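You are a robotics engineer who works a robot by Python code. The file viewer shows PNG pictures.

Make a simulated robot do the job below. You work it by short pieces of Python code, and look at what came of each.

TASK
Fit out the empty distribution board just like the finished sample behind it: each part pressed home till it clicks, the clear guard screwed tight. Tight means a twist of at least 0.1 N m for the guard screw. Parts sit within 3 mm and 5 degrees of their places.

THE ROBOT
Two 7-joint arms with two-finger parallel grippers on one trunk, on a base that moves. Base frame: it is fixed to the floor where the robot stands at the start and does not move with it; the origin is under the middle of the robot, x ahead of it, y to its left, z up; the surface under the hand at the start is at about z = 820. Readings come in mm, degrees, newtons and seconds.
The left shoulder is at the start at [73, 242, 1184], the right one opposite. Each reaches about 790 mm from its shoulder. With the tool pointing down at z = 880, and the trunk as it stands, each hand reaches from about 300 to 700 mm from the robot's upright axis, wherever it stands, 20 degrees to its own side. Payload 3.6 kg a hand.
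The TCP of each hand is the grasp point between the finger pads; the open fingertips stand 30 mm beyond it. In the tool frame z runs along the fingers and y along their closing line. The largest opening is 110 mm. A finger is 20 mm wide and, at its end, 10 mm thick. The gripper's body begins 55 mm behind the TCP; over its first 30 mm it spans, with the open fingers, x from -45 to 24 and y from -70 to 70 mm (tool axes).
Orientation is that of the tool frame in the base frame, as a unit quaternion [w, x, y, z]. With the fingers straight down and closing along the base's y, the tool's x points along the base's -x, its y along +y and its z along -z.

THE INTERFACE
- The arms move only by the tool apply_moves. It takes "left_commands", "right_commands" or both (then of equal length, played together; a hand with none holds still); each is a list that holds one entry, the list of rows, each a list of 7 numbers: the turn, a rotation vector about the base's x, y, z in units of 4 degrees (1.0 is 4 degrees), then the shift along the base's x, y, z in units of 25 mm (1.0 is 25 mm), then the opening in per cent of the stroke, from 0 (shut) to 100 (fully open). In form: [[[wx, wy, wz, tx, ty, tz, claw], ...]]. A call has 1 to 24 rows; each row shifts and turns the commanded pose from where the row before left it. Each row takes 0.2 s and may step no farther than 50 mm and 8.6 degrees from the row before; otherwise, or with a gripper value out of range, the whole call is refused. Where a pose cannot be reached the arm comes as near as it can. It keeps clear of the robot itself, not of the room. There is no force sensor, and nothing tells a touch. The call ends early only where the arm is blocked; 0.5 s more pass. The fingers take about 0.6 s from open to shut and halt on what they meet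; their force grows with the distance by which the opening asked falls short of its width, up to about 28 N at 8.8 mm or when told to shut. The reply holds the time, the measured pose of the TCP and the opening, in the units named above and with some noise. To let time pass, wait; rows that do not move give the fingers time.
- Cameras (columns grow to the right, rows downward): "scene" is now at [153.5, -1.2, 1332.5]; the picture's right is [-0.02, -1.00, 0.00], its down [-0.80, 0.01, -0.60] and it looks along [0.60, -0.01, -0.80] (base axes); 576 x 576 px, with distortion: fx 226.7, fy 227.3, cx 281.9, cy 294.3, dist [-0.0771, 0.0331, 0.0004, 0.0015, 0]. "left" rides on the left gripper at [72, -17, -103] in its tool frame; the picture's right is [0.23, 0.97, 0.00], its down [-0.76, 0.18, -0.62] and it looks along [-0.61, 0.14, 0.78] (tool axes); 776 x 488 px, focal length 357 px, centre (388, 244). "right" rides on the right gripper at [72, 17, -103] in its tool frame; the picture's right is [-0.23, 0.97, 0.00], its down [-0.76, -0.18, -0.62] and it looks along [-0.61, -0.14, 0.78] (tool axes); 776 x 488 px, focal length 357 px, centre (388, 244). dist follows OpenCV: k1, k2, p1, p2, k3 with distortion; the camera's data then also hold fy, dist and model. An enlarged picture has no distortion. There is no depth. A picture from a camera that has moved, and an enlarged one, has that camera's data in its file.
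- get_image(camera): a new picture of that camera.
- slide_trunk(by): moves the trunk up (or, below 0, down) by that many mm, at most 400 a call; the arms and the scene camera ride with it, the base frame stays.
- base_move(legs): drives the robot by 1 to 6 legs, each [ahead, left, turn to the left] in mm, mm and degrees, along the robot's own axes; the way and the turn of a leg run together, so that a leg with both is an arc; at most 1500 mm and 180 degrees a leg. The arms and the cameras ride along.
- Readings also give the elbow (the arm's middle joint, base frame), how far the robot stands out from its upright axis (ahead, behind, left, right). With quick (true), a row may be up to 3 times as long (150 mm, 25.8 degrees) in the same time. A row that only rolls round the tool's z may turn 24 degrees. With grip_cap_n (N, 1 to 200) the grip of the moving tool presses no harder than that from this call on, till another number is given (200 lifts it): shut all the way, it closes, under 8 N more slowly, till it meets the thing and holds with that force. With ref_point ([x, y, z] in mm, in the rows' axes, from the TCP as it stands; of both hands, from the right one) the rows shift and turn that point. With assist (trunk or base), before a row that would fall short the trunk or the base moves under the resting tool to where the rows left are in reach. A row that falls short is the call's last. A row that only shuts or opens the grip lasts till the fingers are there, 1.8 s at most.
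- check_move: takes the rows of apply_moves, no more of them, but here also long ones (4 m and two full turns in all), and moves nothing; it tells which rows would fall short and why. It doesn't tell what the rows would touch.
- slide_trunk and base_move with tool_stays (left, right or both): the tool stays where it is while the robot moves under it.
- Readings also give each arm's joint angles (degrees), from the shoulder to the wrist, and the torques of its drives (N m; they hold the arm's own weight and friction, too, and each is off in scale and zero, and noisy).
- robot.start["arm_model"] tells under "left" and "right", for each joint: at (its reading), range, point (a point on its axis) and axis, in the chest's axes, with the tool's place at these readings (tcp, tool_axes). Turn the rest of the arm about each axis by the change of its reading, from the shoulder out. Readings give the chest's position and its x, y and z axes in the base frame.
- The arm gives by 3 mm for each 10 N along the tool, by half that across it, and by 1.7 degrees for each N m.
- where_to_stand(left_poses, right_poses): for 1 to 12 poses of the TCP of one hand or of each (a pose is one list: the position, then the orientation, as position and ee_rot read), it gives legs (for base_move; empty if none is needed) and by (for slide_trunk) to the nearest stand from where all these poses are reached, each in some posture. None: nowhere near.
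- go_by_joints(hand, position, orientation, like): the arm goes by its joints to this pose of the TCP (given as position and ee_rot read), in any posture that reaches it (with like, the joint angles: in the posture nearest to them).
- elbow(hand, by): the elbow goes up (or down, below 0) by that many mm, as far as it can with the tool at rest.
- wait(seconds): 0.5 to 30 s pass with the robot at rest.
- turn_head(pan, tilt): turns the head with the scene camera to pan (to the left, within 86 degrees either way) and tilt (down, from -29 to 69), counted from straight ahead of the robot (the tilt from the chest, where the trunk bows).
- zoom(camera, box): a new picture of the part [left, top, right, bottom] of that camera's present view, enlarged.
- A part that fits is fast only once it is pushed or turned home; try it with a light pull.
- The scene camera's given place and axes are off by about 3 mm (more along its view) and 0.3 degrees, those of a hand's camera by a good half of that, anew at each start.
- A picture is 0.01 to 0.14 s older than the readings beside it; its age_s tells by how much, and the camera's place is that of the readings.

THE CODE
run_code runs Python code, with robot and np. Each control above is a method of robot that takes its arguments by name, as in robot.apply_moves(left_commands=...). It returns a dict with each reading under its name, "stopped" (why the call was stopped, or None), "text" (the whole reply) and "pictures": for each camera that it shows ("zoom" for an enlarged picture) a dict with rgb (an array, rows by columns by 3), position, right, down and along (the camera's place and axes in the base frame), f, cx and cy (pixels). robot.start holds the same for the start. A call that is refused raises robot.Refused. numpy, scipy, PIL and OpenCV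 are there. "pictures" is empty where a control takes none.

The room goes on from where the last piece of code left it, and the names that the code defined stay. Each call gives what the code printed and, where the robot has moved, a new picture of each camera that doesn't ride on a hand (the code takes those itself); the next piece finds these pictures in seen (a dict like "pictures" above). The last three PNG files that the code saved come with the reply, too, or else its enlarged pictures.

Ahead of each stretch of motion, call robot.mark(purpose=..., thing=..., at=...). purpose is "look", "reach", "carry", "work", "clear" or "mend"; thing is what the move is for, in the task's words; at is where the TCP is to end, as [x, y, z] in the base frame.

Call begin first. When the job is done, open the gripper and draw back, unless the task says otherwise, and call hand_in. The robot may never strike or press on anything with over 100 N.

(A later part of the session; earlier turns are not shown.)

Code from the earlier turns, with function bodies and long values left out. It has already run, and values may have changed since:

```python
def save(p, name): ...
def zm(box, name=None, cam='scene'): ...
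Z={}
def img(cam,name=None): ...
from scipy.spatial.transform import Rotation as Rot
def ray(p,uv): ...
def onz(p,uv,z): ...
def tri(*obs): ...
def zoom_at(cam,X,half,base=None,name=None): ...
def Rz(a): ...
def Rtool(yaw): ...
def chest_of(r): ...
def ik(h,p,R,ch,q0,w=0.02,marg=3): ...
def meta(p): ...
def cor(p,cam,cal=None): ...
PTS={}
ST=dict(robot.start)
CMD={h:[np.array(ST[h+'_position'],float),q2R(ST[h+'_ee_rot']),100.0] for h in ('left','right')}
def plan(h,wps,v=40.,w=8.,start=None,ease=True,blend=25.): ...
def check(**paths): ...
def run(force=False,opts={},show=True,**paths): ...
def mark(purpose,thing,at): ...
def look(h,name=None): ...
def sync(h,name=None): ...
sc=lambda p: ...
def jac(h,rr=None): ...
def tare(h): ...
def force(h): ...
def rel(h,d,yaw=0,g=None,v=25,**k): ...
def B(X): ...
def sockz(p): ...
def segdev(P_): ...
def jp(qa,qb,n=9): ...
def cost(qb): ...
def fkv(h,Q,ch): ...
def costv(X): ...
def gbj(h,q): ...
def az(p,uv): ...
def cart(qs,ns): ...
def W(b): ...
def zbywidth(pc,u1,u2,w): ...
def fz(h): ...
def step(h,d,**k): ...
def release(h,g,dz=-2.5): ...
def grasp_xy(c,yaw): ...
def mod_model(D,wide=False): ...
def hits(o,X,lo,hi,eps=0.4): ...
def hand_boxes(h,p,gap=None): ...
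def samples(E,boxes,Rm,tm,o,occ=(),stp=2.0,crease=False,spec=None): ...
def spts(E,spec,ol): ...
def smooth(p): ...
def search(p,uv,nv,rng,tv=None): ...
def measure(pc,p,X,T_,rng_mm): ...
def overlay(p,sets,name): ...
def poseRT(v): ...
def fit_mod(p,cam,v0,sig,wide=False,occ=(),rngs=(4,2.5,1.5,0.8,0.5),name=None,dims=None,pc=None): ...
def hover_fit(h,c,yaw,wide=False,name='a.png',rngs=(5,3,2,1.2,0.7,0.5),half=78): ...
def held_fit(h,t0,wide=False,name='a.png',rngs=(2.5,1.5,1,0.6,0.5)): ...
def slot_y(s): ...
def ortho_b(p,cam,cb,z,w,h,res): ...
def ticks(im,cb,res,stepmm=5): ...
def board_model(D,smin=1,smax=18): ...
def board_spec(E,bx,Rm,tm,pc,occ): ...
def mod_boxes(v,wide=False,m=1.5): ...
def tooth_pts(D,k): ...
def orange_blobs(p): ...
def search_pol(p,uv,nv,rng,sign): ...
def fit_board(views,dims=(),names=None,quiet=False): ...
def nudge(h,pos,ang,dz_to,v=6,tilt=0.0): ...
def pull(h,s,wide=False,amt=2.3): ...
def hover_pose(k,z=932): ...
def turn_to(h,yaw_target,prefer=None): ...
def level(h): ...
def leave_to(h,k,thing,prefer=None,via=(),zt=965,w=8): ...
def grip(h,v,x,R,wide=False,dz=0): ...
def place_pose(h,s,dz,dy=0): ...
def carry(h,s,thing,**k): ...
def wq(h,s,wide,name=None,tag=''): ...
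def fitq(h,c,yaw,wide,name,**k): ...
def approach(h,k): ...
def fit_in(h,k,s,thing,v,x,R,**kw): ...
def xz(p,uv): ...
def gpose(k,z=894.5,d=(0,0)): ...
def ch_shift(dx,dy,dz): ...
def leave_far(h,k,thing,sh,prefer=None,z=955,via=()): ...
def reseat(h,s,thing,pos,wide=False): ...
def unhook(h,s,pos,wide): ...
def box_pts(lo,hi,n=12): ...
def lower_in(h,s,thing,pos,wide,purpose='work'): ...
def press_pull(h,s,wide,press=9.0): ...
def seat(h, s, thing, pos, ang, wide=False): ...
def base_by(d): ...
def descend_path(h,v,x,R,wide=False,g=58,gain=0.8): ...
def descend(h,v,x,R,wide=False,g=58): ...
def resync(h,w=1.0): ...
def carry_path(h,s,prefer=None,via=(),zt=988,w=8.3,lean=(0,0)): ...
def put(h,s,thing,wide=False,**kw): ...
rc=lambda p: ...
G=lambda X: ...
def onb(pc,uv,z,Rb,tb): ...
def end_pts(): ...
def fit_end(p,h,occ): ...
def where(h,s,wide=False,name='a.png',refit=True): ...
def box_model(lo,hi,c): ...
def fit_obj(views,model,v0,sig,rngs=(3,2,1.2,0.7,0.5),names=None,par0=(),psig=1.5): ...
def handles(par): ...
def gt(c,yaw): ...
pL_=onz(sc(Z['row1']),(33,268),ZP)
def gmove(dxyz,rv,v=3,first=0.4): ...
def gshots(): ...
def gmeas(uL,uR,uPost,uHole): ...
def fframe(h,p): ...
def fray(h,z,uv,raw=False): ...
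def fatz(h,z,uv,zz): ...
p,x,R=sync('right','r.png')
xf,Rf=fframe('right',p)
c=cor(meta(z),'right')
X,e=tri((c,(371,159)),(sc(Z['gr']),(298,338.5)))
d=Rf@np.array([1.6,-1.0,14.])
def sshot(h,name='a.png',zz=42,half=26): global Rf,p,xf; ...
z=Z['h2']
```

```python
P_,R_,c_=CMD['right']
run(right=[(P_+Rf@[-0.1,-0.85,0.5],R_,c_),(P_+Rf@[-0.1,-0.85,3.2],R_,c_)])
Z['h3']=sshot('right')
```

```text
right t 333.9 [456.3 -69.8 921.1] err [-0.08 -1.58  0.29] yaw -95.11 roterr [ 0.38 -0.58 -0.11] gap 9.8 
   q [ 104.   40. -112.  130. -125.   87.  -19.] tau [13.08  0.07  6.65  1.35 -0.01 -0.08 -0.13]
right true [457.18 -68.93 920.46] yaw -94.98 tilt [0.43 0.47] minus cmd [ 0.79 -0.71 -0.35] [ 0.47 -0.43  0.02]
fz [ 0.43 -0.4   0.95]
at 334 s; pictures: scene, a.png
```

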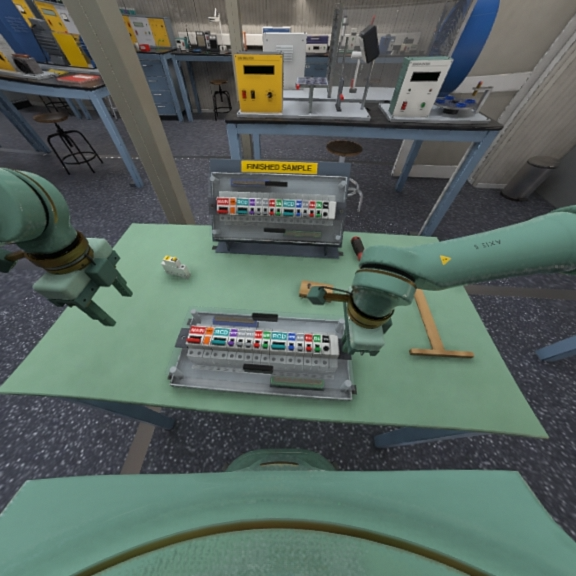

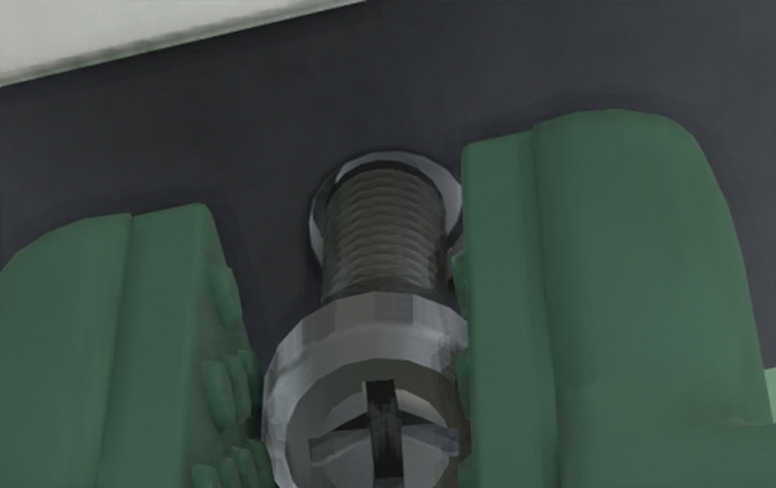

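```python
z=Z['h3']
for zz in (44,45,46): print('guard hole',fatz('right',z,(391,230),zz),'post',fatz('right',z,(398,214),zz+3.2))
P_,R_,c_=CMD['right']
run(right=[(P_+Rf@[-0.2,0.3,2.5],R_,c_),(P_+Rf@[-0.2,0.3,5],R_,c_)])
Z['h4']=sshot('right')
```

```text
guard hole [-0.66  0.18 44.  ] post [-1.46  0.35 47.2 ]
guard hole [-1.15  0.06 45.  ] post [-1.95  0.24 48.2 ]
guard hole [-1.64 -0.05 46.  ] post [-2.43  0.13 49.2 ]
right t 334.9 [456.4 -69.7 914.4] err [-0.3  -1.3  -1.41] yaw -94.94 roterr [ 0.39 -0.26  0.06] gap 9.8 
   q [ 103.   40. -112.  130. -125.   86.  -19.] tau [12.1   0.12  6.31  1.59 -0.1  -0.29 -0.11]
right true [457.71 -69.77 913.78] yaw -95.09 tilt [0.37 0.31] minus cmd [ 1.   -1.37 -2.02] [ 0.31 -0.37 -0.08]
fz [ 0.62  0.76 -2.07]
at 335 s; pictures: scene, a.png
```

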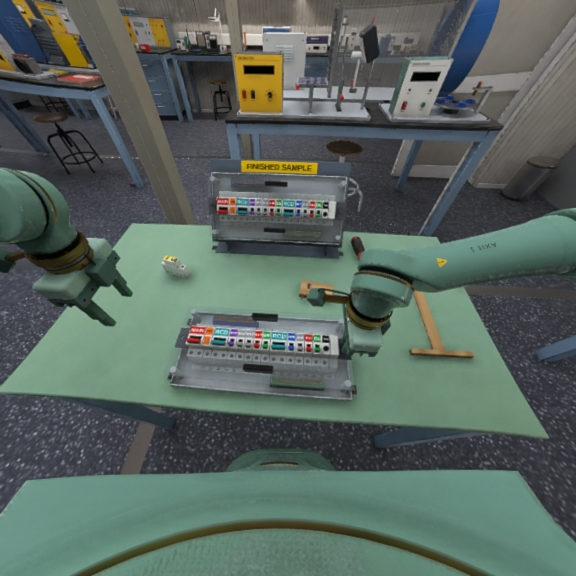

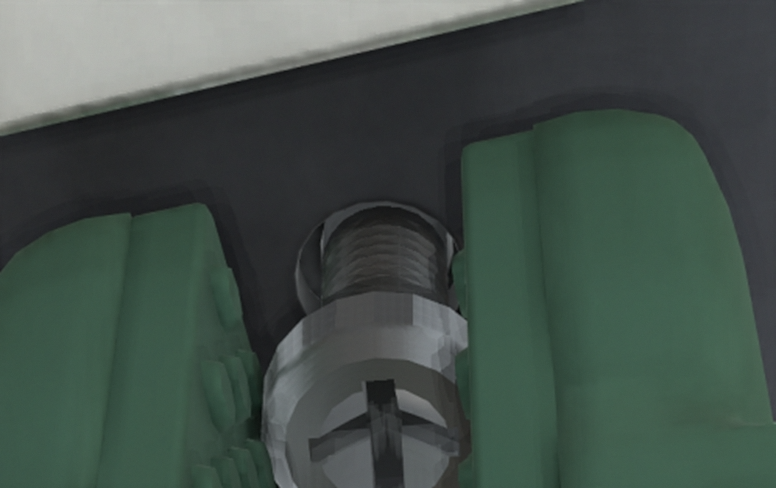

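```python
P_,R_,c_=CMD['right']
run(right=[(P_+[0,0,-1.5],R_,c_),(P_+[0,0,-3],R_,c_)])
Z['h5']=sshot('right')
for k,uv in (('h3',(388,151)),('h4',(378,202))): print(k,[ (zz,fatz('right',Z[k],uv,zz)[0].round(2)) for zz in (36,38,40,42,44,46)])
```

```text
right t 336.0 [456.7 -70.3 911. ] err [-0.   -1.9  -1.81] yaw -95.11 roterr [ 0.15 -0.33 -0.11] gap 9.8 
   q [ 103.   39. -112.  130. -126.   86.  -19.] tau [13.41  0.46  7.    1.83  0.09 -0.04 -0.16]
right true [457.1  -69.65 912.48] yaw -95.11 tilt [0.16 0.21] minus cmd [ 0.4  -1.25 -0.33] [ 0.21 -0.16 -0.11]
fz [-0.18 -0.74  2.91]
h3 [(36, np.float64(7.13)), (38, np.float64(6.2)), (40, np.float64(5.27)), (42, np.float64(4.35)), (44, np.float64(3.42)), (46, np.float64(2.49))]
h4 [(36, np.float64(4.77)), (38, np.float64(3.81)), (40, np.float64(2.85)), (42, np.float64(1.89)), (44, np.float64(0.93)), (46, np.float64(-0.03))]
at 336 s; pictures: scene, a.png
```

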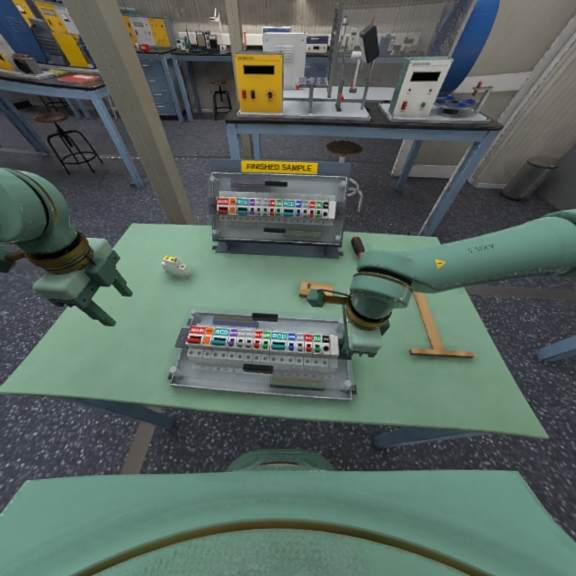

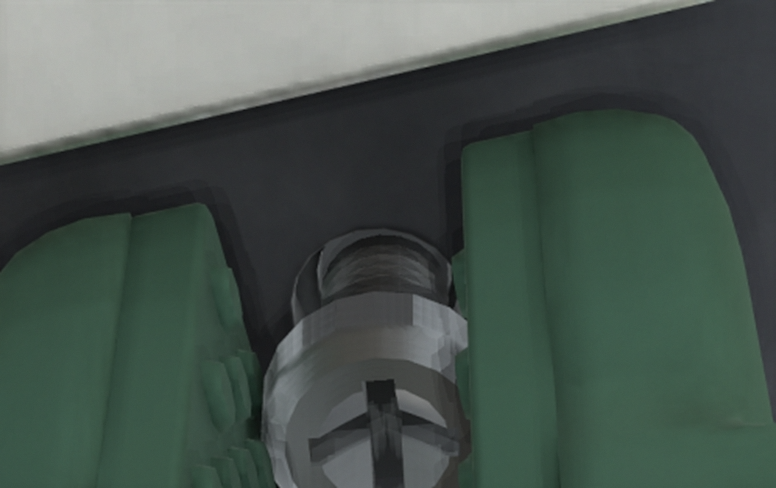

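```python
s1=np.array(PTS['scr1'])
pl=plan('left',[([600,150,975],None,None),([s1[0],s1[1]+15,935],Rtool(-95),28),([s1[0],s1[1],872],None,None)],v=45)
print(check(left=pl))
for yw in (-80,-110):
    pl=plan('left',[([600,150,975],None,None),([s1[0],s1[1]+15,935],Rtool(yw),28),([s1[0],s1[1],872],None,None)],v=45)
    print(yw,check(left=pl))
P_=CMD['right'][0]
pr=plan('right',[(P_+[0,0,40],None,28),([s1[0],s1[1],945],None,None),([s1[0],s1[1],872],None,None)],v=45)
print(check(right=pr))
pr=plan('right',[(P_+[0,0,40],None,28),([pL_[0],pL_[1],955],None,None),([pL_[0],pL_[1],908],None,None)],v=45)
print(check(right=pr))
for k in ('sd2','sd3','sd4'): save(Z[k],k+'.png')
```

```text
every row is in reach
-80 every row is in reach
-110 every row is in reach
every row is in reach
right hand would fall short: row 10 (row 10: joint 2 at its end (1 is at the shoulder); short by 26.0 mm and 0.0 degrees; no clear posture reaches the last pose from here; it does with the base 71.0 mm ahead and 71.0 to the left; it does with the tool turned by [11.0, 10.0, 0.0] degrees about the base axes; with assist the robot looks for a place from which the rows are in reach)
at 336 s; pictures: scene, sd2.png, sd3.png, sd4.png
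```

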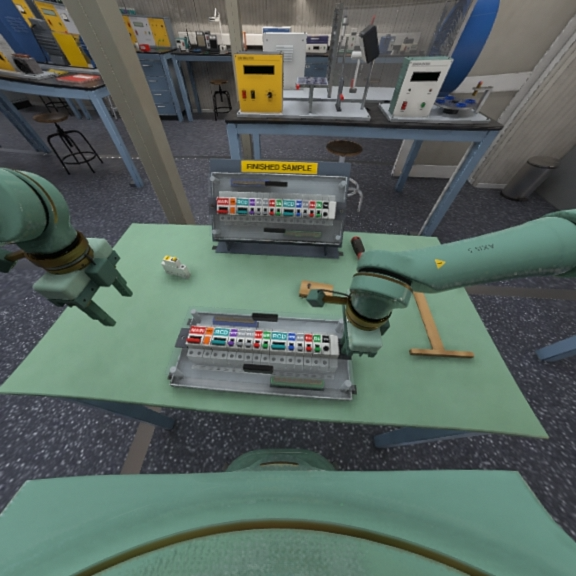

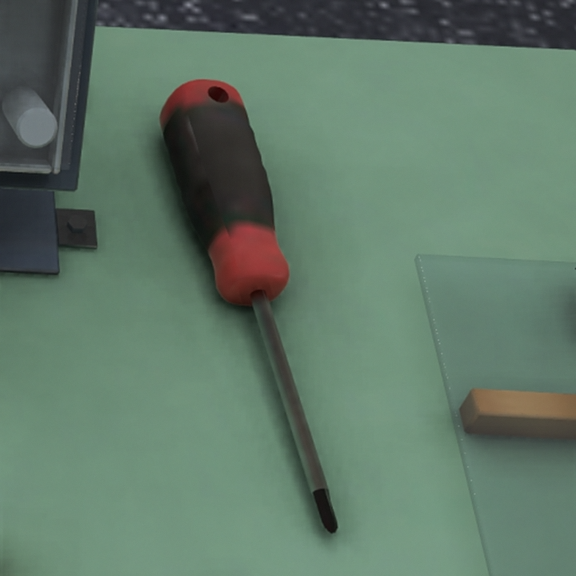

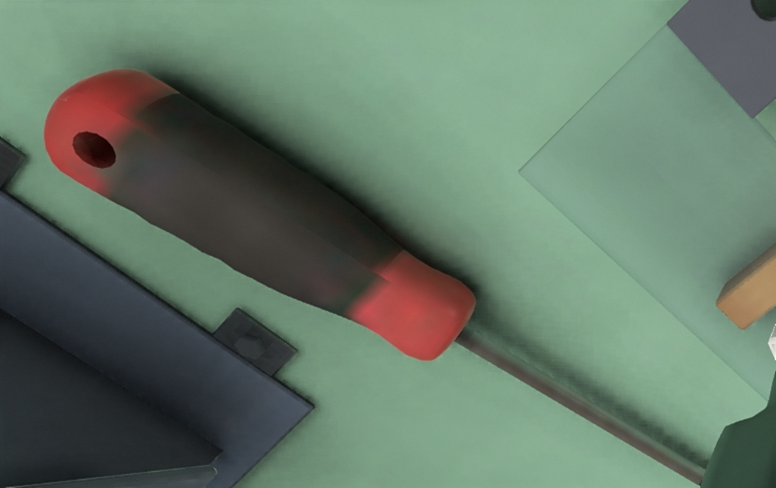

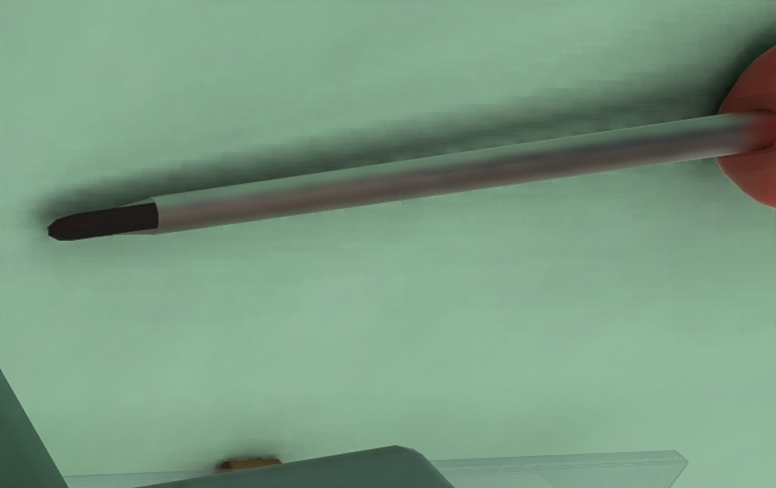

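```python
c2=sc(Z['sd2']); c3=rc(meta(Z['sd3'])); c4=rc(meta(Z['sd4']))
tip,e=tri((c2,(332,531)),(c4,(48,231))); print('tip',tip,e)
ent,e=tri((c2,(259,297)),(c4,(765,130))); print('entry',ent,e)
hole,e=tri((c2,(218,94)),(c3,(94,149))); print('hole',hole,e)
# shaft axis from planes
def plane(c,a,b):
    o,d1=ray(c,a);_,d2=ray(c,b); n=np.cross(d1,d2); return o,n/np.linalg.norm(n)
pls=[plane(c2,(260,300),(323,492)),plane(c3,(470,342),(700,476)),plane(c4,(160,215),(720,136))]
def axis_at(x):
    A=np.array([n[1:] for o,n in pls]); b=np.array([n@o-n[0]*x for o,n in pls]); s=np.linalg.lstsq(A,b,rcond=None); return np.r_[x,s[0]],A@s[0]-b
for x in (665,700,760,860): print(axis_at(x))
a0=axis_at(665)[0]; u=axis_at(765)[0]-a0; u/=np.linalg.norm(u); print(u)
def prof(c,uv):
    o,d=ray(c,uv); n=np.cross(u,d); n/=np.linalg.norm(n); r=n@(o-a0)
    s=np.linalg.lstsq(np.c_[u,-d],o-a0,rcond=None)[0][0]; return s,r
up=[(60,95),(100,71),(140,71),(180,94),(240,132),(300,171),(340,196),(380,232),(405,252),(440,268),(465,285),(476,303)]
lo=[(45,135),(60,168),(100,194),(160,228),(220,262),(280,291),(320,306),(350,318),(380,338),(410,356),(430,360),(450,348)]
for a,b in zip(up,lo): print(np.round(prof(c3,a),1),np.round(prof(c3,b),1))
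print(prof(c4,(48,231)),prof(c4,(157,198)),prof(c4,(157,234)))
save(Z['sdtip'],'a.png')
```

```text
tip [ 665.62 -197.69  830.16] [0.39 0.39]
entry [ 767.33 -193.08  832.75] [0.06 0.06]
hole [ 860.28 -191.75  848.38] [0.15 0.15]
(array([ 665.  , -202.27,  822.98]), array([ 0.37, -0.05,  0.36]))
(array([ 700.  , -199.73,  825.21]), array([ 0.19, -0.03,  0.18]))
(array([ 760.  , -195.37,  829.03]), array([-0.13,  0.02, -0.12]))
(array([ 860.  , -188.11,  835.39]), array([-0.66,  0.09, -0.63]))
[1.   0.07 0.06]
[211.7  -1.9] [209.    8.9]
[208.5 -12.5] [202.8  14.4]
[202.3 -18. ] [193.4  15.2]
[193.2 -18.3] [179.5  15.4]
[178.4 -18.1] [164.8  15.6]
[162.7 -17.6] [150.   14.6]
[151.9 -17.5] [140.3  12.8]
[139.1 -14.7] [132.6  11.6]
[131.1 -13.5] [123.6  12.4]
[121.5 -14.8] [114.6  12.7]
[113.5 -14.4] [109.6  10.9]
[108.3 -11.4] [107.1   4.7]
(np.float64(3.4616595171818716), np.float64(0.3048192380099463)) (np.float64(20.595567068591702), np.float64(3.070345367633654)) (np.float64(20.149818911052947), np.float64(-2.7621265096226253))
at 336 s; pictures: a.png
```

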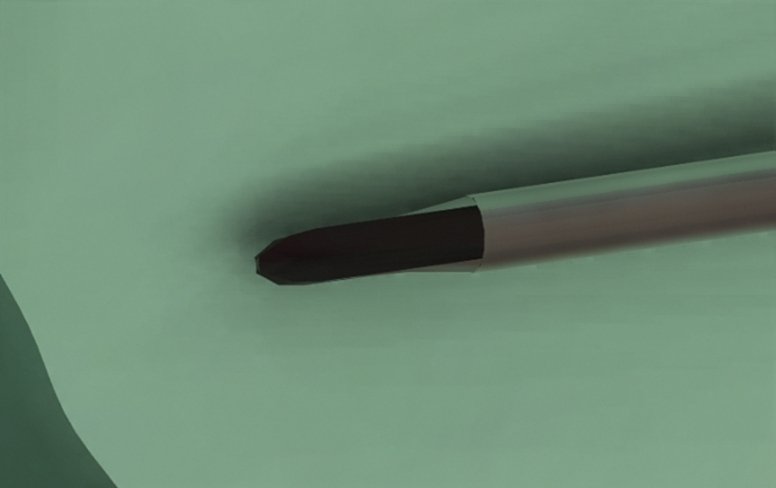

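```python
S=img('scene'); Z['sc_corner']=zm([315,195,375,255],'a.png'); Z['sc_c2']=zm([310,165,400,255],'b.png')
```

```text
at 336 s; pictures: a.png, b.png
```

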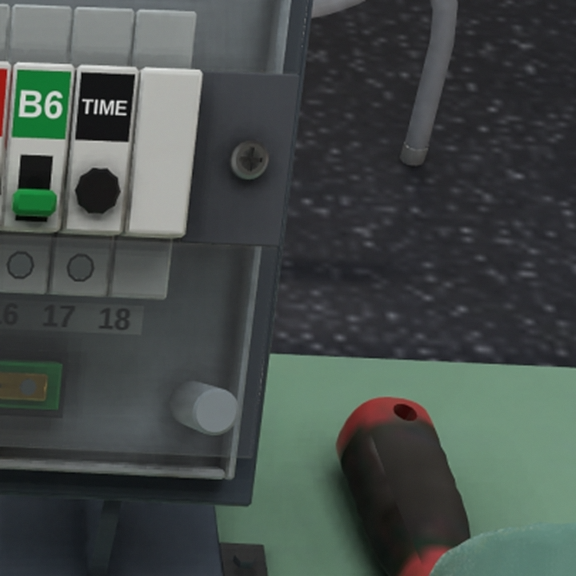

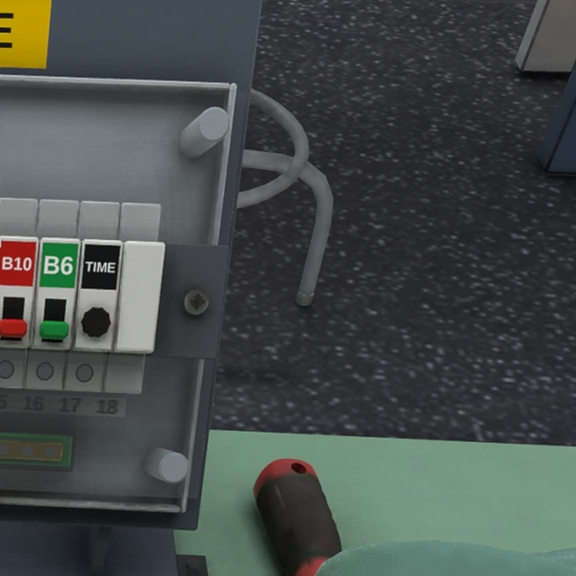

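```python
ca,cb=sc(Z['sc_corner']),sc(Z['sc_c2'])
A1=onz(ca,(215,410),920); A2=onz(cb,(210,125),1036); print(A1,A2)
n=np.cross(A2-A1,np.array([802,262,920])-A1); n/=np.linalg.norm(n); print(n)
def onpl(c,uv,P0,n):
    o,d=ray(c,uv); return o+d*((P0-o)@n)/(d@n)
for uv in [(249,160),(298,75),(280,245),(255,459)]: print(uv,onpl(ca,uv,A1,n))
# from the right camera picture of the guard's corner
print(tri((ca,(255,459)),(c3,(215,468))), tri((c2,(58,273)),(c3,(314,406))))
```

```text
[772.77 -95.35 920.  ] [ 856.57 -101.47 1036.  ]
[-0.81  0.07  0.59]
(249, 160) [ 814.49 -100.45  977.98]
(298, 75) [ 827.43 -112.84  997.18]
(280, 245) [ 799.9  -111.23  959.13]
(255, 459) [ 763.51 -108.39  908.72]
(array([ 801.45, -126.1 ,  869.21]), array([6.6, 6.6])) (array([ 791.33, -122.15,  818.5 ]), array([0.14, 0.14]))
at 336 s; pictures: none, as the robot has not moved
```

```python
u_sd=np.array([1,0.045,0.025]); u_sd/=np.linalg.norm(u_sd); G0=ent+21*u_sd
def Rpick(L,flip=False):
    return Rz(2.6)@Rot.from_euler('y',-L,degrees=True).as_matrix()@Rtool(180 if flip else 0)
print(Rpick(15))
def Rhand(Rp,psi):
    # turn so that u_sd is up and the tool points along azimuth psi
    a=Rp[:,2]-(Rp[:,2]@u_sd)*u_sd; a/=np.linalg.norm(a)
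    A=np.c_[u_sd,a,np.cross(u_sd,a)]; b=np.array([np.cos(np.radians(psi)),np.sin(np.radians(psi)),0]); zz=np.array([0,0,1.])
    return np.c_[zz,b,np.cross(zz,b)]@A.T@Rp
def track(h,pth,q=None,every=3):
    q=np.array(ST[h+'_joint angles']) if q is None else q; ch=chest_of(ST)
    for i,(p_,R_,c_) in enumerate(pth):
        q,e=ik(h,p_,R_,ch,q)
        if i%every==0 or i==len(pth)-1 or e>1: print(i,p_.round(0),q.round(0),round(e,1))
    return q
P_=CMD['right'][0]
for flip in (False,True):
    Rp=Rpick(15,flip); T0=G0-18*Rp[:,2]
    Gh=np.array([560,0,1050.]); Rh=Rhand(Rp,45); Th=Gh-18*Rh[:,2]
    pr=plan('right',[(P_+[0,0,45],None,28),(T0-75*Rp[:,2],Rp,48),(T0,None,None),(T0-70*Rp[:,2],None,None),(Th,Rh,None)],v=45,w=8.4)
    print(flip,len(pr),check(right=pr)); track('right',pr)
```

```text
[[-0.96 -0.05  0.26]
 [-0.04  1.    0.01]
 [-0.26  0.   -0.97]]
False 29 right hand would fall short: row 13 (row 13: joint 7 at its end (1 is at the shoulder); short by 11.0 mm and 0.0 degrees; another posture of the arm reaches the last pose; with assist the robot looks for a place from which the rows are in reach)
0 [457. -68. 935.] [ 106.   39. -110.  130. -122.   88.  -21.] 0.0
3 [521. -94. 951.] [ 111.   40. -114.  120. -118.   87.  -52.] 0.0
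6 [ 598. -126.  942.] [ 112.   39. -118.  105. -115.   81.  -86.] 0.0
9 [ 675. -157.  933.] [ 110.   36. -120.   88. -111.   73. -122.] 0.0
12 [ 752. -188.  924.] [ 104.   30. -117.   64. -102.   68. -163.] 0.0
13 [ 770. -193.  900.] [ 104.   26. -126.   57.  -90.   60. -169.] 5.1
14 [ 780. -193.  864.] [  98.   23. -125.   52.  -90.   56. -169.] 11.2
15 [ 775. -193.  885.] [ 101.   25. -126.   55.  -90.   58. -169.] 7.5
18 [ 725. -159.  942.] [ 111.   40. -125.   90. -112.   43. -141.] 0.0
21 [ 669. -113.  975.] [  99.   55. -110.  115. -161.   40. -112.] 0.0
22 [650. -97. 986.] [  41.   48.  -40.  120. -161.   57. -158.] 2.6
23 [632. -82. 997.] [  28.   40.  -27.  124. -161.   54. -169.] 5.3
24 [ 613.  -67. 1008.] [  23.   39.  -26.  127. -161.   44. -169.] 5.6
25 [ 594.  -51. 1019.] [  18.   38.  -26.  129. -161.   34. -169.] 5.0
26 [ 576.  -36. 1029.] [  15.   37.  -27.  130. -161.   24. -169.] 3.7
27 [ 557.  -20. 1040.] [  13.   36.  -29.  130. -161.   13. -169.] 2.1
28 [ 548.  -12. 1046.] [  12.   35.  -30.  130. -161.    8. -169.] 1.2
True 27 every row is in reach
0 [457. -68. 935.] [ 106.   39. -110.  130. -122.   88.  -21.] 0.0
3 [533. -99. 949.] [ 106.   45. -107.  118. -120.   88.  -16.] 0.0
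6 [ 625. -137.  939.] [ 101.   44. -104.  100. -119.   84.   -7.] 0.0
9 [ 717. -174.  928.] [  97.   38. -100.   76. -118.   80.    3.] 0.0
12 [ 780. -193.  866.] [  87.   25.  -96.   46. -115.   72.    1.] 0.0
15 [ 745. -176.  930.] [  93.   39.  -95.   77. -123.   70.   17.] 0.0
18 [ 688. -129.  963.] [  84.   54.  -88.  108. -146.   53.   41.] 0.0
20 [651. -98. 985.] [  41.   48.  -41.  120. -161.   57.   22.] 2.3
21 [632. -82. 996.] [  24.   33.  -20.  124. -161.   59.    1.] 4.0
24 [ 576.  -36. 1029.] [  12.   31.  -22.  130. -154.   28.   -3.] 0.0
26 [ 548.  -12. 1046.] [  11.   33.  -28.  130. -149.   10.   -4.] 0.0
at 336 s; pictures: scene
```

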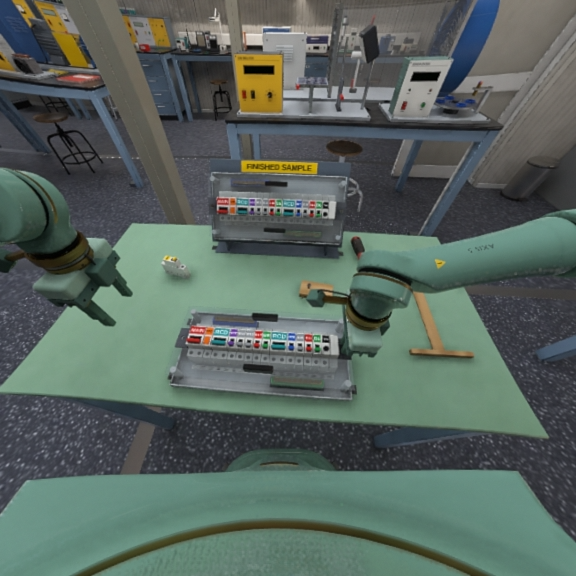

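```python
Rp=Rpick(15,True); T0=G0-18*Rp[:,2]
base=plan('right',[(P_+[0,0,45],None,28),(T0-75*Rp[:,2],Rp,48),(T0,None,None)],v=45,w=8.4)
q0=track('right',base,every=100)
for Gh,psi in [((540,20,1040),75),((540,20,1040),90),((500,40,1060),90),((520,40,1060),105)]:
    Gh=np.array(Gh,float); Rh=Rhand(Rp,psi); Th=Gh-18*Rh[:,2]
    pr=plan('right',[(T0-70*Rp[:,2],None,None),(Th,Rh,None)],v=45,w=8.4,start=base[-1])
    print(Gh,psi,len(pr),check(right=base+pr)); track('right',pr,q0)
```

```text
0 [457. -68. 935.] [ 106.   39. -110.  130. -122.   88.  -21.] 0.0
13 [ 784. -192.  851.] [  85.   22.  -96.   41. -114.   70.   -1.] 0.0
[ 540.   20. 1040.] 75 16 every row is in reach
0 [ 778. -193.  871.] [  88.   25.  -97.   47. -115.   72.    2.] 0.0
3 [ 733. -166.  935.] [  91.   43.  -92.   82. -120.   65.   15.] 0.0
6 [ 682. -122.  961.] [  81.   55.  -85.  104. -122.   42.   21.] 0.0
9 [630. -78. 987.] [  72.   61.  -82.  114. -119.   15.   20.] 0.0
12 [ 579.  -34. 1014.] [  75.   61.  -94.  117. -120.  -18.   25.] 0.0
15 [ 535.    3. 1036.] [  71.   56.  -95.  115. -125.  -38.   28.] 0.0
[ 540.   20. 1040.] 90 17 every row is in reach
0 [ 778. -193.  871.] [  88.   25.  -97.   47. -115.   72.    2.] 0.0
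3 [ 736. -168.  934.] [  90.   42.  -92.   79. -117.   66.   11.] 0.0
6 [ 689. -127.  958.] [  81.   54.  -83.   98. -109.   45.    6.] 0.0
9 [642. -86. 983.] [ 66.  59. -71. 106. -83.  28. -24.] 0.0
12 [ 595.  -45. 1007.] [ 42.  52. -47. 107. -58.  37. -69.] 0.0
15 [ 548.   -4. 1032.] [  34.   40.  -38.  105.  -51.   55. -100.] 0.0
16 [ 540.    3. 1036.] [  34.   38.  -38.  104.  -51.   59. -104.] 0.0
[ 500.   40. 1060.] 90 17 every row is in reach
0 [ 778. -193.  871.] [  88.   25.  -97.   47. -115.   72.    2.] 0.0
3 [ 731. -165.  936.] [  91.   43.  -92.   81. -118.   66.   12.] 0.0
6 [ 676. -120.  965.] [  82.   55.  -84.  102. -112.   45.   11.] 0.0
9 [620. -75. 994.] [ 70.  61. -76. 112. -90.  25. -12.] 0.0
12 [ 565.  -30. 1022.] [ 43.  55. -49. 116. -61.  30. -61.] 0.0
15 [ 509.   15. 1051.] [ 31.  42. -38. 116. -53.  46. -92.] 0.0
16 [ 500.   23. 1056.] [ 31.  40. -38. 115. -52.  49. -96.] 0.0
[ 520.   40. 1060.] 105 18 every row is in reach
0 [ 778. -193.  871.] [  88.   25.  -97.   47. -115.   72.    2.] 0.0
3 [ 736. -167.  935.] [  91.   42.  -92.   78. -115.   67.    7.] 0.0
6 [ 689. -125.  962.] [  82.   53.  -82.   94. -102.   50.   -3.] 0.0
9 [642. -82. 989.] [ 67.  56. -68. 102. -77.  41. -33.] 0.0
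12 [ 595.  -40. 1016.] [ 51.  51. -52. 103. -58.  48. -68.] 0.0
15 [ 548.    2. 1042.] [ 45.  41. -46. 100. -51.  64. -95.] 0.0
17 [ 525.   23. 1056.] [  45.   35.  -46.   98.  -50.   72. -106.] 0.0
at 336 s; pictures: scene
```

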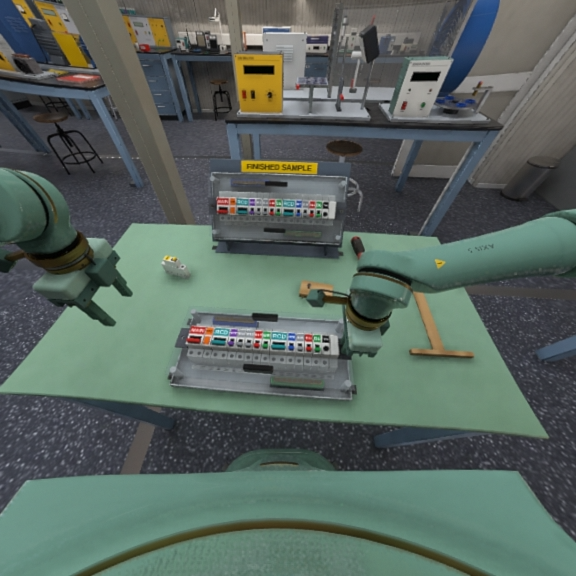

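```python
mark('clear','guard screw',CMD['right'][0]+[0,0,45])
P_,R_,c_=CMD['right']
run(right=[(P_,R_,22/1.1)])
Z['h6']=sshot('right')
```

```text
right t 336.5 [457.  -70.2 910.9] err [ 0.3  -1.8  -1.91] yaw -95.11 roterr [ 0.15 -0.33 -0.11] gap 21.9 
   q [ 103.   39. -112.  129. -126.   86.  -19.] tau [12.57  0.74  6.63  1.36  0.   -0.12 -0.13]
right true [457.45 -69.49 912.39] yaw -95.10 tilt [0.13 0.19] minus cmd [ 0.75 -1.09 -0.41] [ 0.19 -0.13 -0.1 ]
fz [ 0.53 -0.63 -0.03]
at 337 s; pictures: scene, a.png
```

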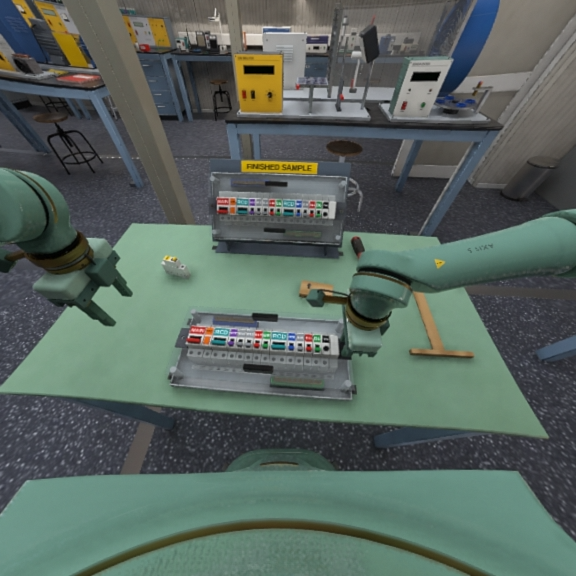

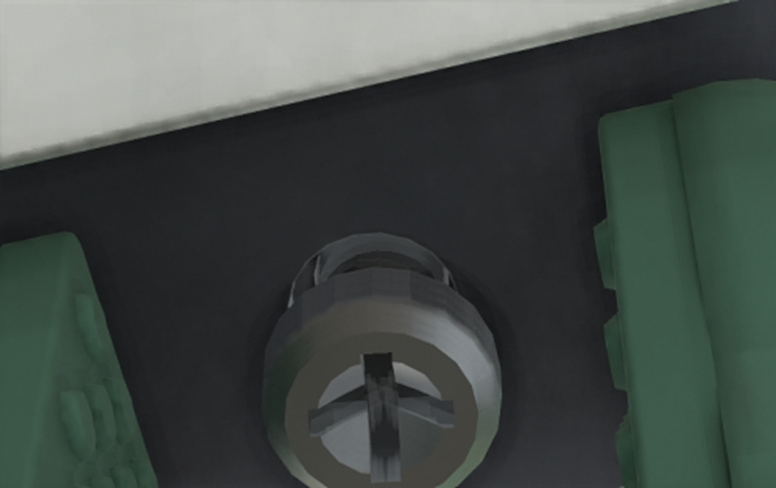

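```python
P_=CMD['right'][0]
pr=plan('right',[(P_+[0,0,45],None,24),(T0-60*Rp[:,2],Rp,46)],v=42,w=8.4)
pl=plan('left',[([s1[0]-20,s1[1]+60,950],Rtool(-95),26),([s1[0],s1[1],895],None,None)],v=42,blend=30)
pl=[tuple(CMD['left'])]*max(0,len(pr)-len(pl))+pl
print(len(pr),len(pl))
for a,b in zip(pr,pl): print(a[0].round(0),b[0].round(0))
mark('reach','guard screw and screwdriver',[s1[0],s1[1],874])
run(right=pr,left=pl)
p,x,R=sync('left','l.png'); xf,Rf=fframe('left',p)
Z['s1L']=zoom_at('left',xf+Rf@[0,0,38],40,p,'a.png')
pR=look('right','r.png')
```

```text
13 13
[457. -68. 932.] [ 500.  390. 1000.]
[467. -72. 955.] [508. 371. 997.]
[494. -83. 952.] [523. 333. 992.]
[523. -95. 947.] [538. 295. 986.]
[ 552. -107.  943.] [553. 257. 980.]
[ 581. -118.  938.] [568. 219. 975.]
[ 610. -130.  934.] [583. 181. 969.]
[ 638. -141.  929.] [598. 143. 964.]
[ 667. -153.  925.] [613. 106. 958.]
[ 696. -164.  920.] [628.  68. 952.]
[ 725. -176.  915.] [640.  34. 935.]
[ 754. -187.  911.] [650.   5. 908.]
[ 768. -193.  909.] [655. -10. 895.]
right t 340.0 [ 767.  -195.3  904.7] err [-1.14 -2.24 -3.91] yaw -177.71 roterr [-0.17 -0.65 -0.31] gap 45.8 
   q [  92.   31.  -98.   59. -118.   76.    8.] tau [18.78  1.72  6.39  0.67 -0.19 -0.38 -0.11]
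left t 340.0 [656.7 -11.8 896.7] err [ 1.41 -1.83  1.7 ] yaw -94.94 roterr [ 0.08 -0.08  0.06] gap 25.7 
   q [  84.  -18.  -81.   33.  104. -104.  -12.] tau [16.44 -1.89  3.16  1.58 -0.04  0.    0.04]
left true [656.28 -11.69 894.83] yaw -94.78 tilt [-0.07  0.01] minus cmd [ 0.99 -1.72 -0.17] [0.01 0.07 0.22]
at 340 s; pictures: scene, l.png, a.png, r.png
```

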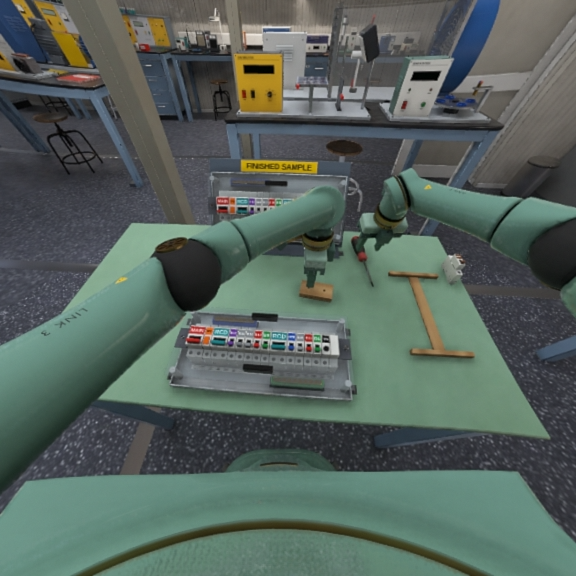

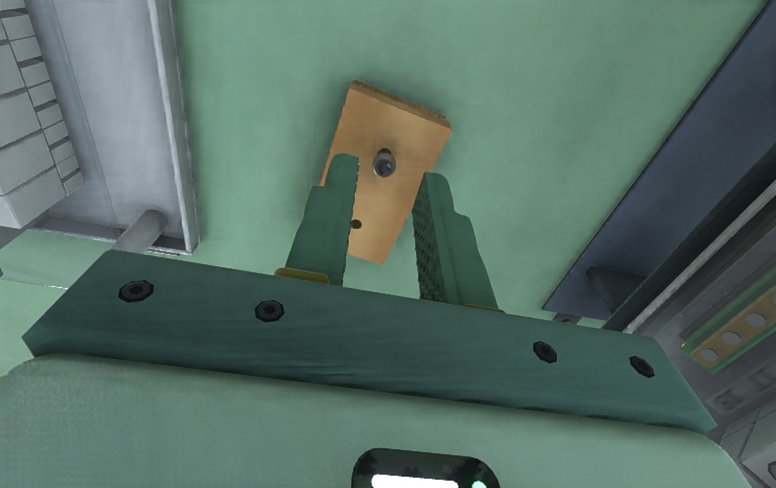

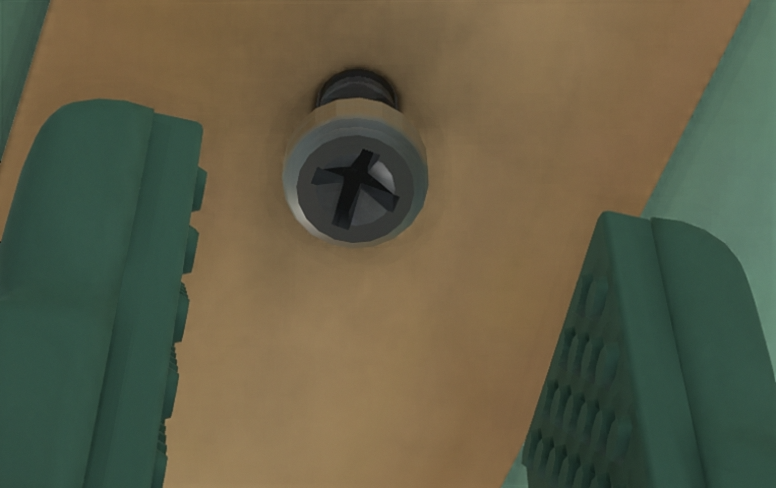

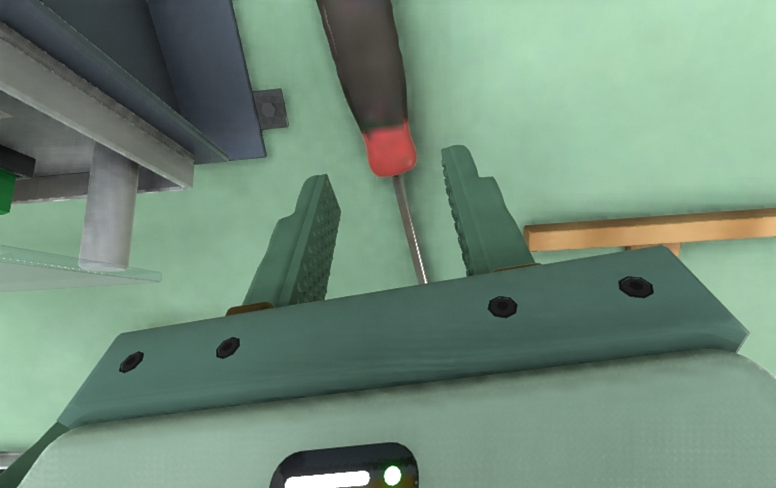

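```python
z=Z['s1L']; c=cor(meta(z),'left')
X,e=tri((c,(355,189)),(sc(Z['scr']),(186,272.5))); print(X,e,Rf.T@(X-xf))
for zz in (40,42,44,46): print(fatz('left',z,(355,189),zz), np.linalg.norm(fatz('left',z,(283,175),zz+2)-fatz('left',z,(428,183),zz+2)))
for uv in [(203,122),(602,211)]: print(fatz('left',z,uv,30))
print(xf)
```

```text
[654.7  -10.38 853.16] [0.52 0.52] [ 1.57 -1.89 41.38]
[ 1.72 -1.79 40.  ] 10.571841920573208
[ 0.75 -1.58 42.  ] 10.716997193533516
[-0.22 -1.37 44.  ] 10.862152466493816
[-1.19 -1.16 46.  ] 11.007307739454118
[  8.97 -13.62  30.  ]
[ 8.8  13.76 30.  ]
[656.5  -12.11 894.53]
at 340 s; pictures: none, as the robot has not moved
```

```python
rel('left',Rf@np.array([0.3,-1.5,19.7]),g=20,v=20)
Z['s1b']=sshot('left',zz=26,half=40)
```

```text
left t 340.8 [656.3 -11.7 874.1] err [ 2.5  -2.15 -1.2 ] yaw -94.94 roterr [-0.   -0.    0.06] gap 19.5 
   q [  82.  -19.  -81.   31.  101. -101.  -14.] tau [16.16 -2.67  2.56  1.96 -0.1   0.01  0.04]
left true [656.94  -9.04 875.64] yaw -94.94 tilt [-0.08  0.07] minus cmd [3.14 0.51 0.34] [0.07 0.08 0.06]
fz [-0.83 -1.24  6.94]
at 341 s; pictures: scene, a.png
```

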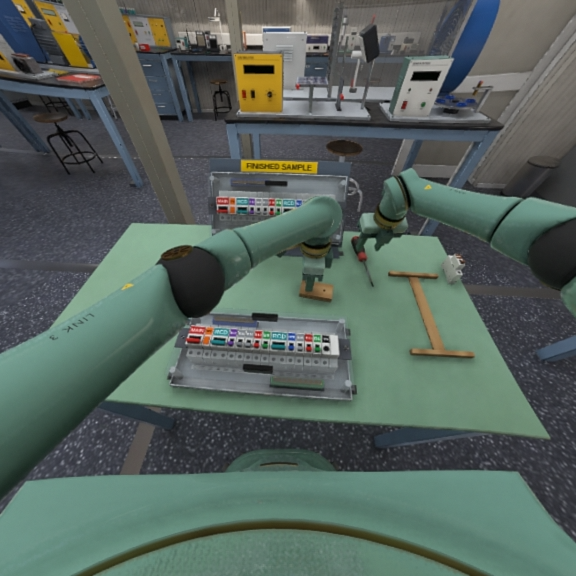

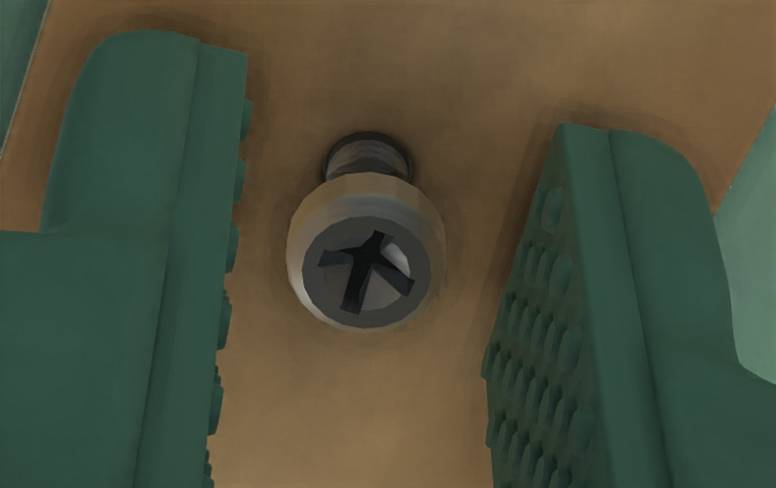

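```python
z=Z['s1b']
for zz in (21,23,25): print(fatz('left',z,(366.5,272),zz), np.linalg.norm(fatz('left',z,(286,252),zz+2)-fatz('left',z,(446,261),zz+2)))
for uv in [(247,55),(558,123)]: print(fatz('left',z,uv,30))
```

```text
[-0.25 -0.43 21.  ] 10.668903897007858
[-1.4  -0.17 23.  ] 10.837348681456781
[-2.55  0.1  25.  ] 11.005793465905708
[  8.79 -10.63  30.  ]
[ 8.75 10.69 30.  ]
at 341 s; pictures: none, as the robot has not moved
```

```python
P_,R_,c_=CMD['left']
run(left=[(P_,R_,0.)],opts={'grip_cap_n':20})
Z['s1c']=sshot('left',zz=26,half=40); tare('left')
```

```text
left t 342.7 [655.5  -9.2 875.1] err [ 1.7   0.35 -0.2 ] yaw -94.94 roterr [ 0.15 -0.17  0.06] gap 9.9 
   q [  82.  -18.  -81.   32.  101. -101.  -14.] tau [17.15 -2.83  3.14  2.72  0.07  0.02  0.04]
left true [655.97 -10.5  876.29] yaw -94.92 tilt [0.15 0.14] minus cmd [ 2.18 -0.96  0.99] [ 0.14 -0.15  0.08]
fz [-1.71 -1.27  9.59]
at 343 s; pictures: scene, a.png
```

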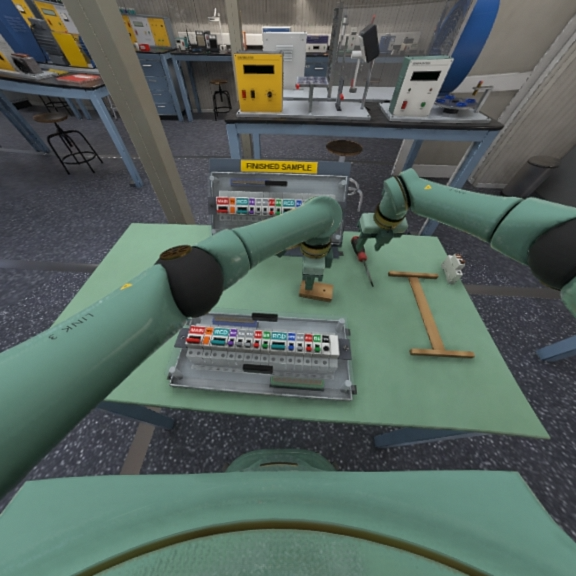

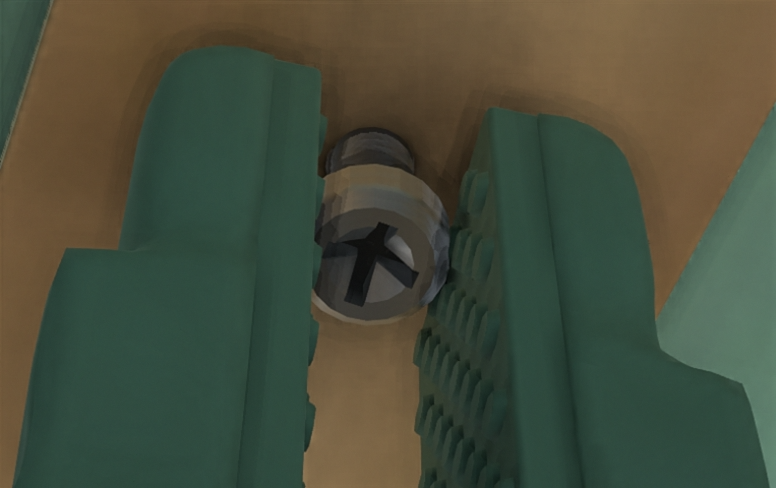

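```python
P_,R_,c_=CMD['left']
tgt=np.array([pL_[0]-0.3,pL_[1]+1.5,926.])
pth=plan('left',[(P_+[0,0,26],None,None)],v=14)[:-1]
pth+=plan('left',[(P_+[-8,12,72],None,None),([tgt[0]+22,tgt[1]-8,962],None,None),(tgt+[0,0,14],None,None),(tgt,None,None)],v=38,blend=14,start=pth[-1])
for q in pth: print(q[0])
mark('carry','guard screw',[tgt[0],tgt[1],910])
run(left=pth)
Z['k1']=sshot('left',zz=44,half=30); tare('left')
S=img('scene'); Z['k1S']=zoom_at('scene',[pL_[0],pL_[1],885],20,S,'b.png')
```

```text
[653.8   -9.55 881.8 ]
[653.8   -9.55 894.8 ]
[651.06  -5.45 912.74]
[644.34   5.66 944.74]
[628.65  37.43 949.14]
[612.11  71.17 950.92]
[595.57 104.91 952.7 ]
[579.04 138.65 954.47]
[562.5  172.39 956.25]
[545.96 206.13 958.02]
[529.42 239.87 959.8 ]
[512.76 273.3  961.22]
[490.75 288.27 942.  ]
[486.94 289.66 926.  ]
left t 346.0 [488.6 291.3 927.1] err [1.66 1.64 1.1 ] yaw -94.94 roterr [ 0.16 -0.01  0.06] gap 9.9 
   q [  78.   54.  -80.  126.  113. -112.   12.] tau [10.91  1.91  5.82  0.83 -0.04  0.06  0.02]
left true [488.35 291.03 927.61] yaw -95.04 tilt [0.1  0.12] minus cmd [1.41 1.37 1.61] [ 0.12 -0.1  -0.04]
fz [-0.72  4.22 -6.67]
at 346 s; pictures: scene, a.png, b.png
```

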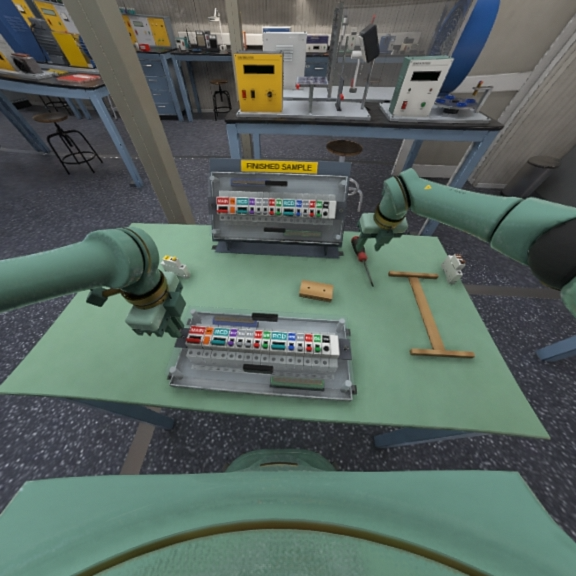

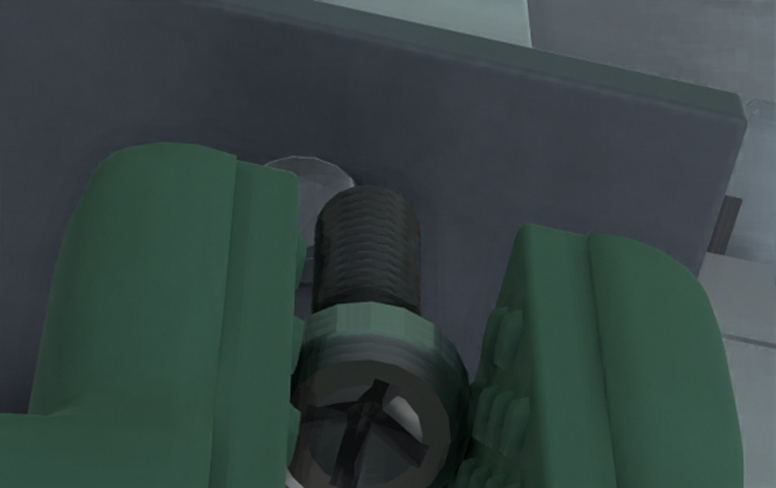

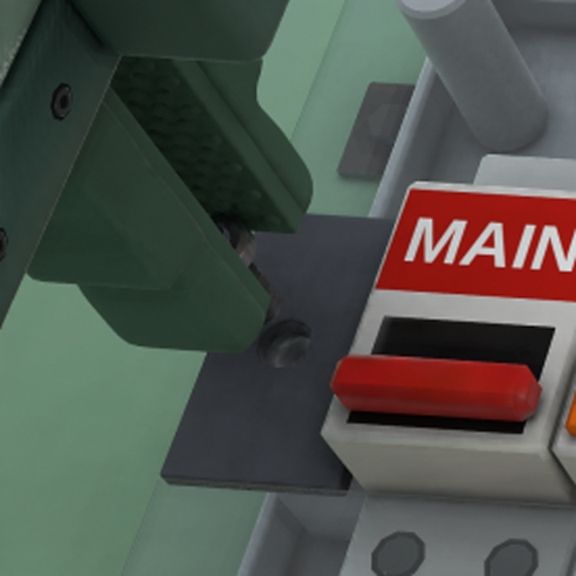

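```python
z=Z['k1']; c=cor(meta(z),'left')
X,e=tri((c,(299,219)),(sc(Z['k1S']),(286,343))); print(X,e,Rf.T@(X-xf))
for zz in (52,53,54): print('hole',fatz('left',z,(299,219),zz))
print('head',fatz('left',z,(366,433),23),'tip',fatz('left',z,(368,236),45))
```

```text
[485.48 287.37 876.92] [0.52 0.52] [-3.61 -2.86 50.37]
hole [-4.17 -3.21 52.  ]
hole [-4.65 -3.12 53.  ]
hole [-5.14 -3.03 54.  ]
head [-0.73  0.02 23.  ] tip [-0.9   0.17 45.  ]
at 346 s; pictures: none, as the robot has not moved
```

```python
rel('left',Rf@np.array([-3.4,-3.2,6.]),v=8)
Z['k2']=sshot('left',zz=42,half=26); tare('left')
S=img('scene'); Z['k2S']=zoom_at('scene',[pL_[0],pL_[1],885],20,S,'b.png')
```

```text
left t 346.6 [485.  287.1 921.5] err [1.54 0.54 1.51] yaw -94.94 roterr [ 0.16 -0.01  0.06] gap 9.9 
   q [  77.   54.  -80.  127.  112. -112.   13.] tau [11.    1.54  5.53  1.35 -0.08  0.15  0.  ]
left true [485.46 286.9  920.3 ] yaw -94.91 tilt [0.02 0.2 ] minus cmd [2.   0.34 0.31] [ 0.2  -0.02  0.09]
fz [ 0.08 -0.77 -0.25]
at 347 s; pictures: scene, a.png, b.png
```

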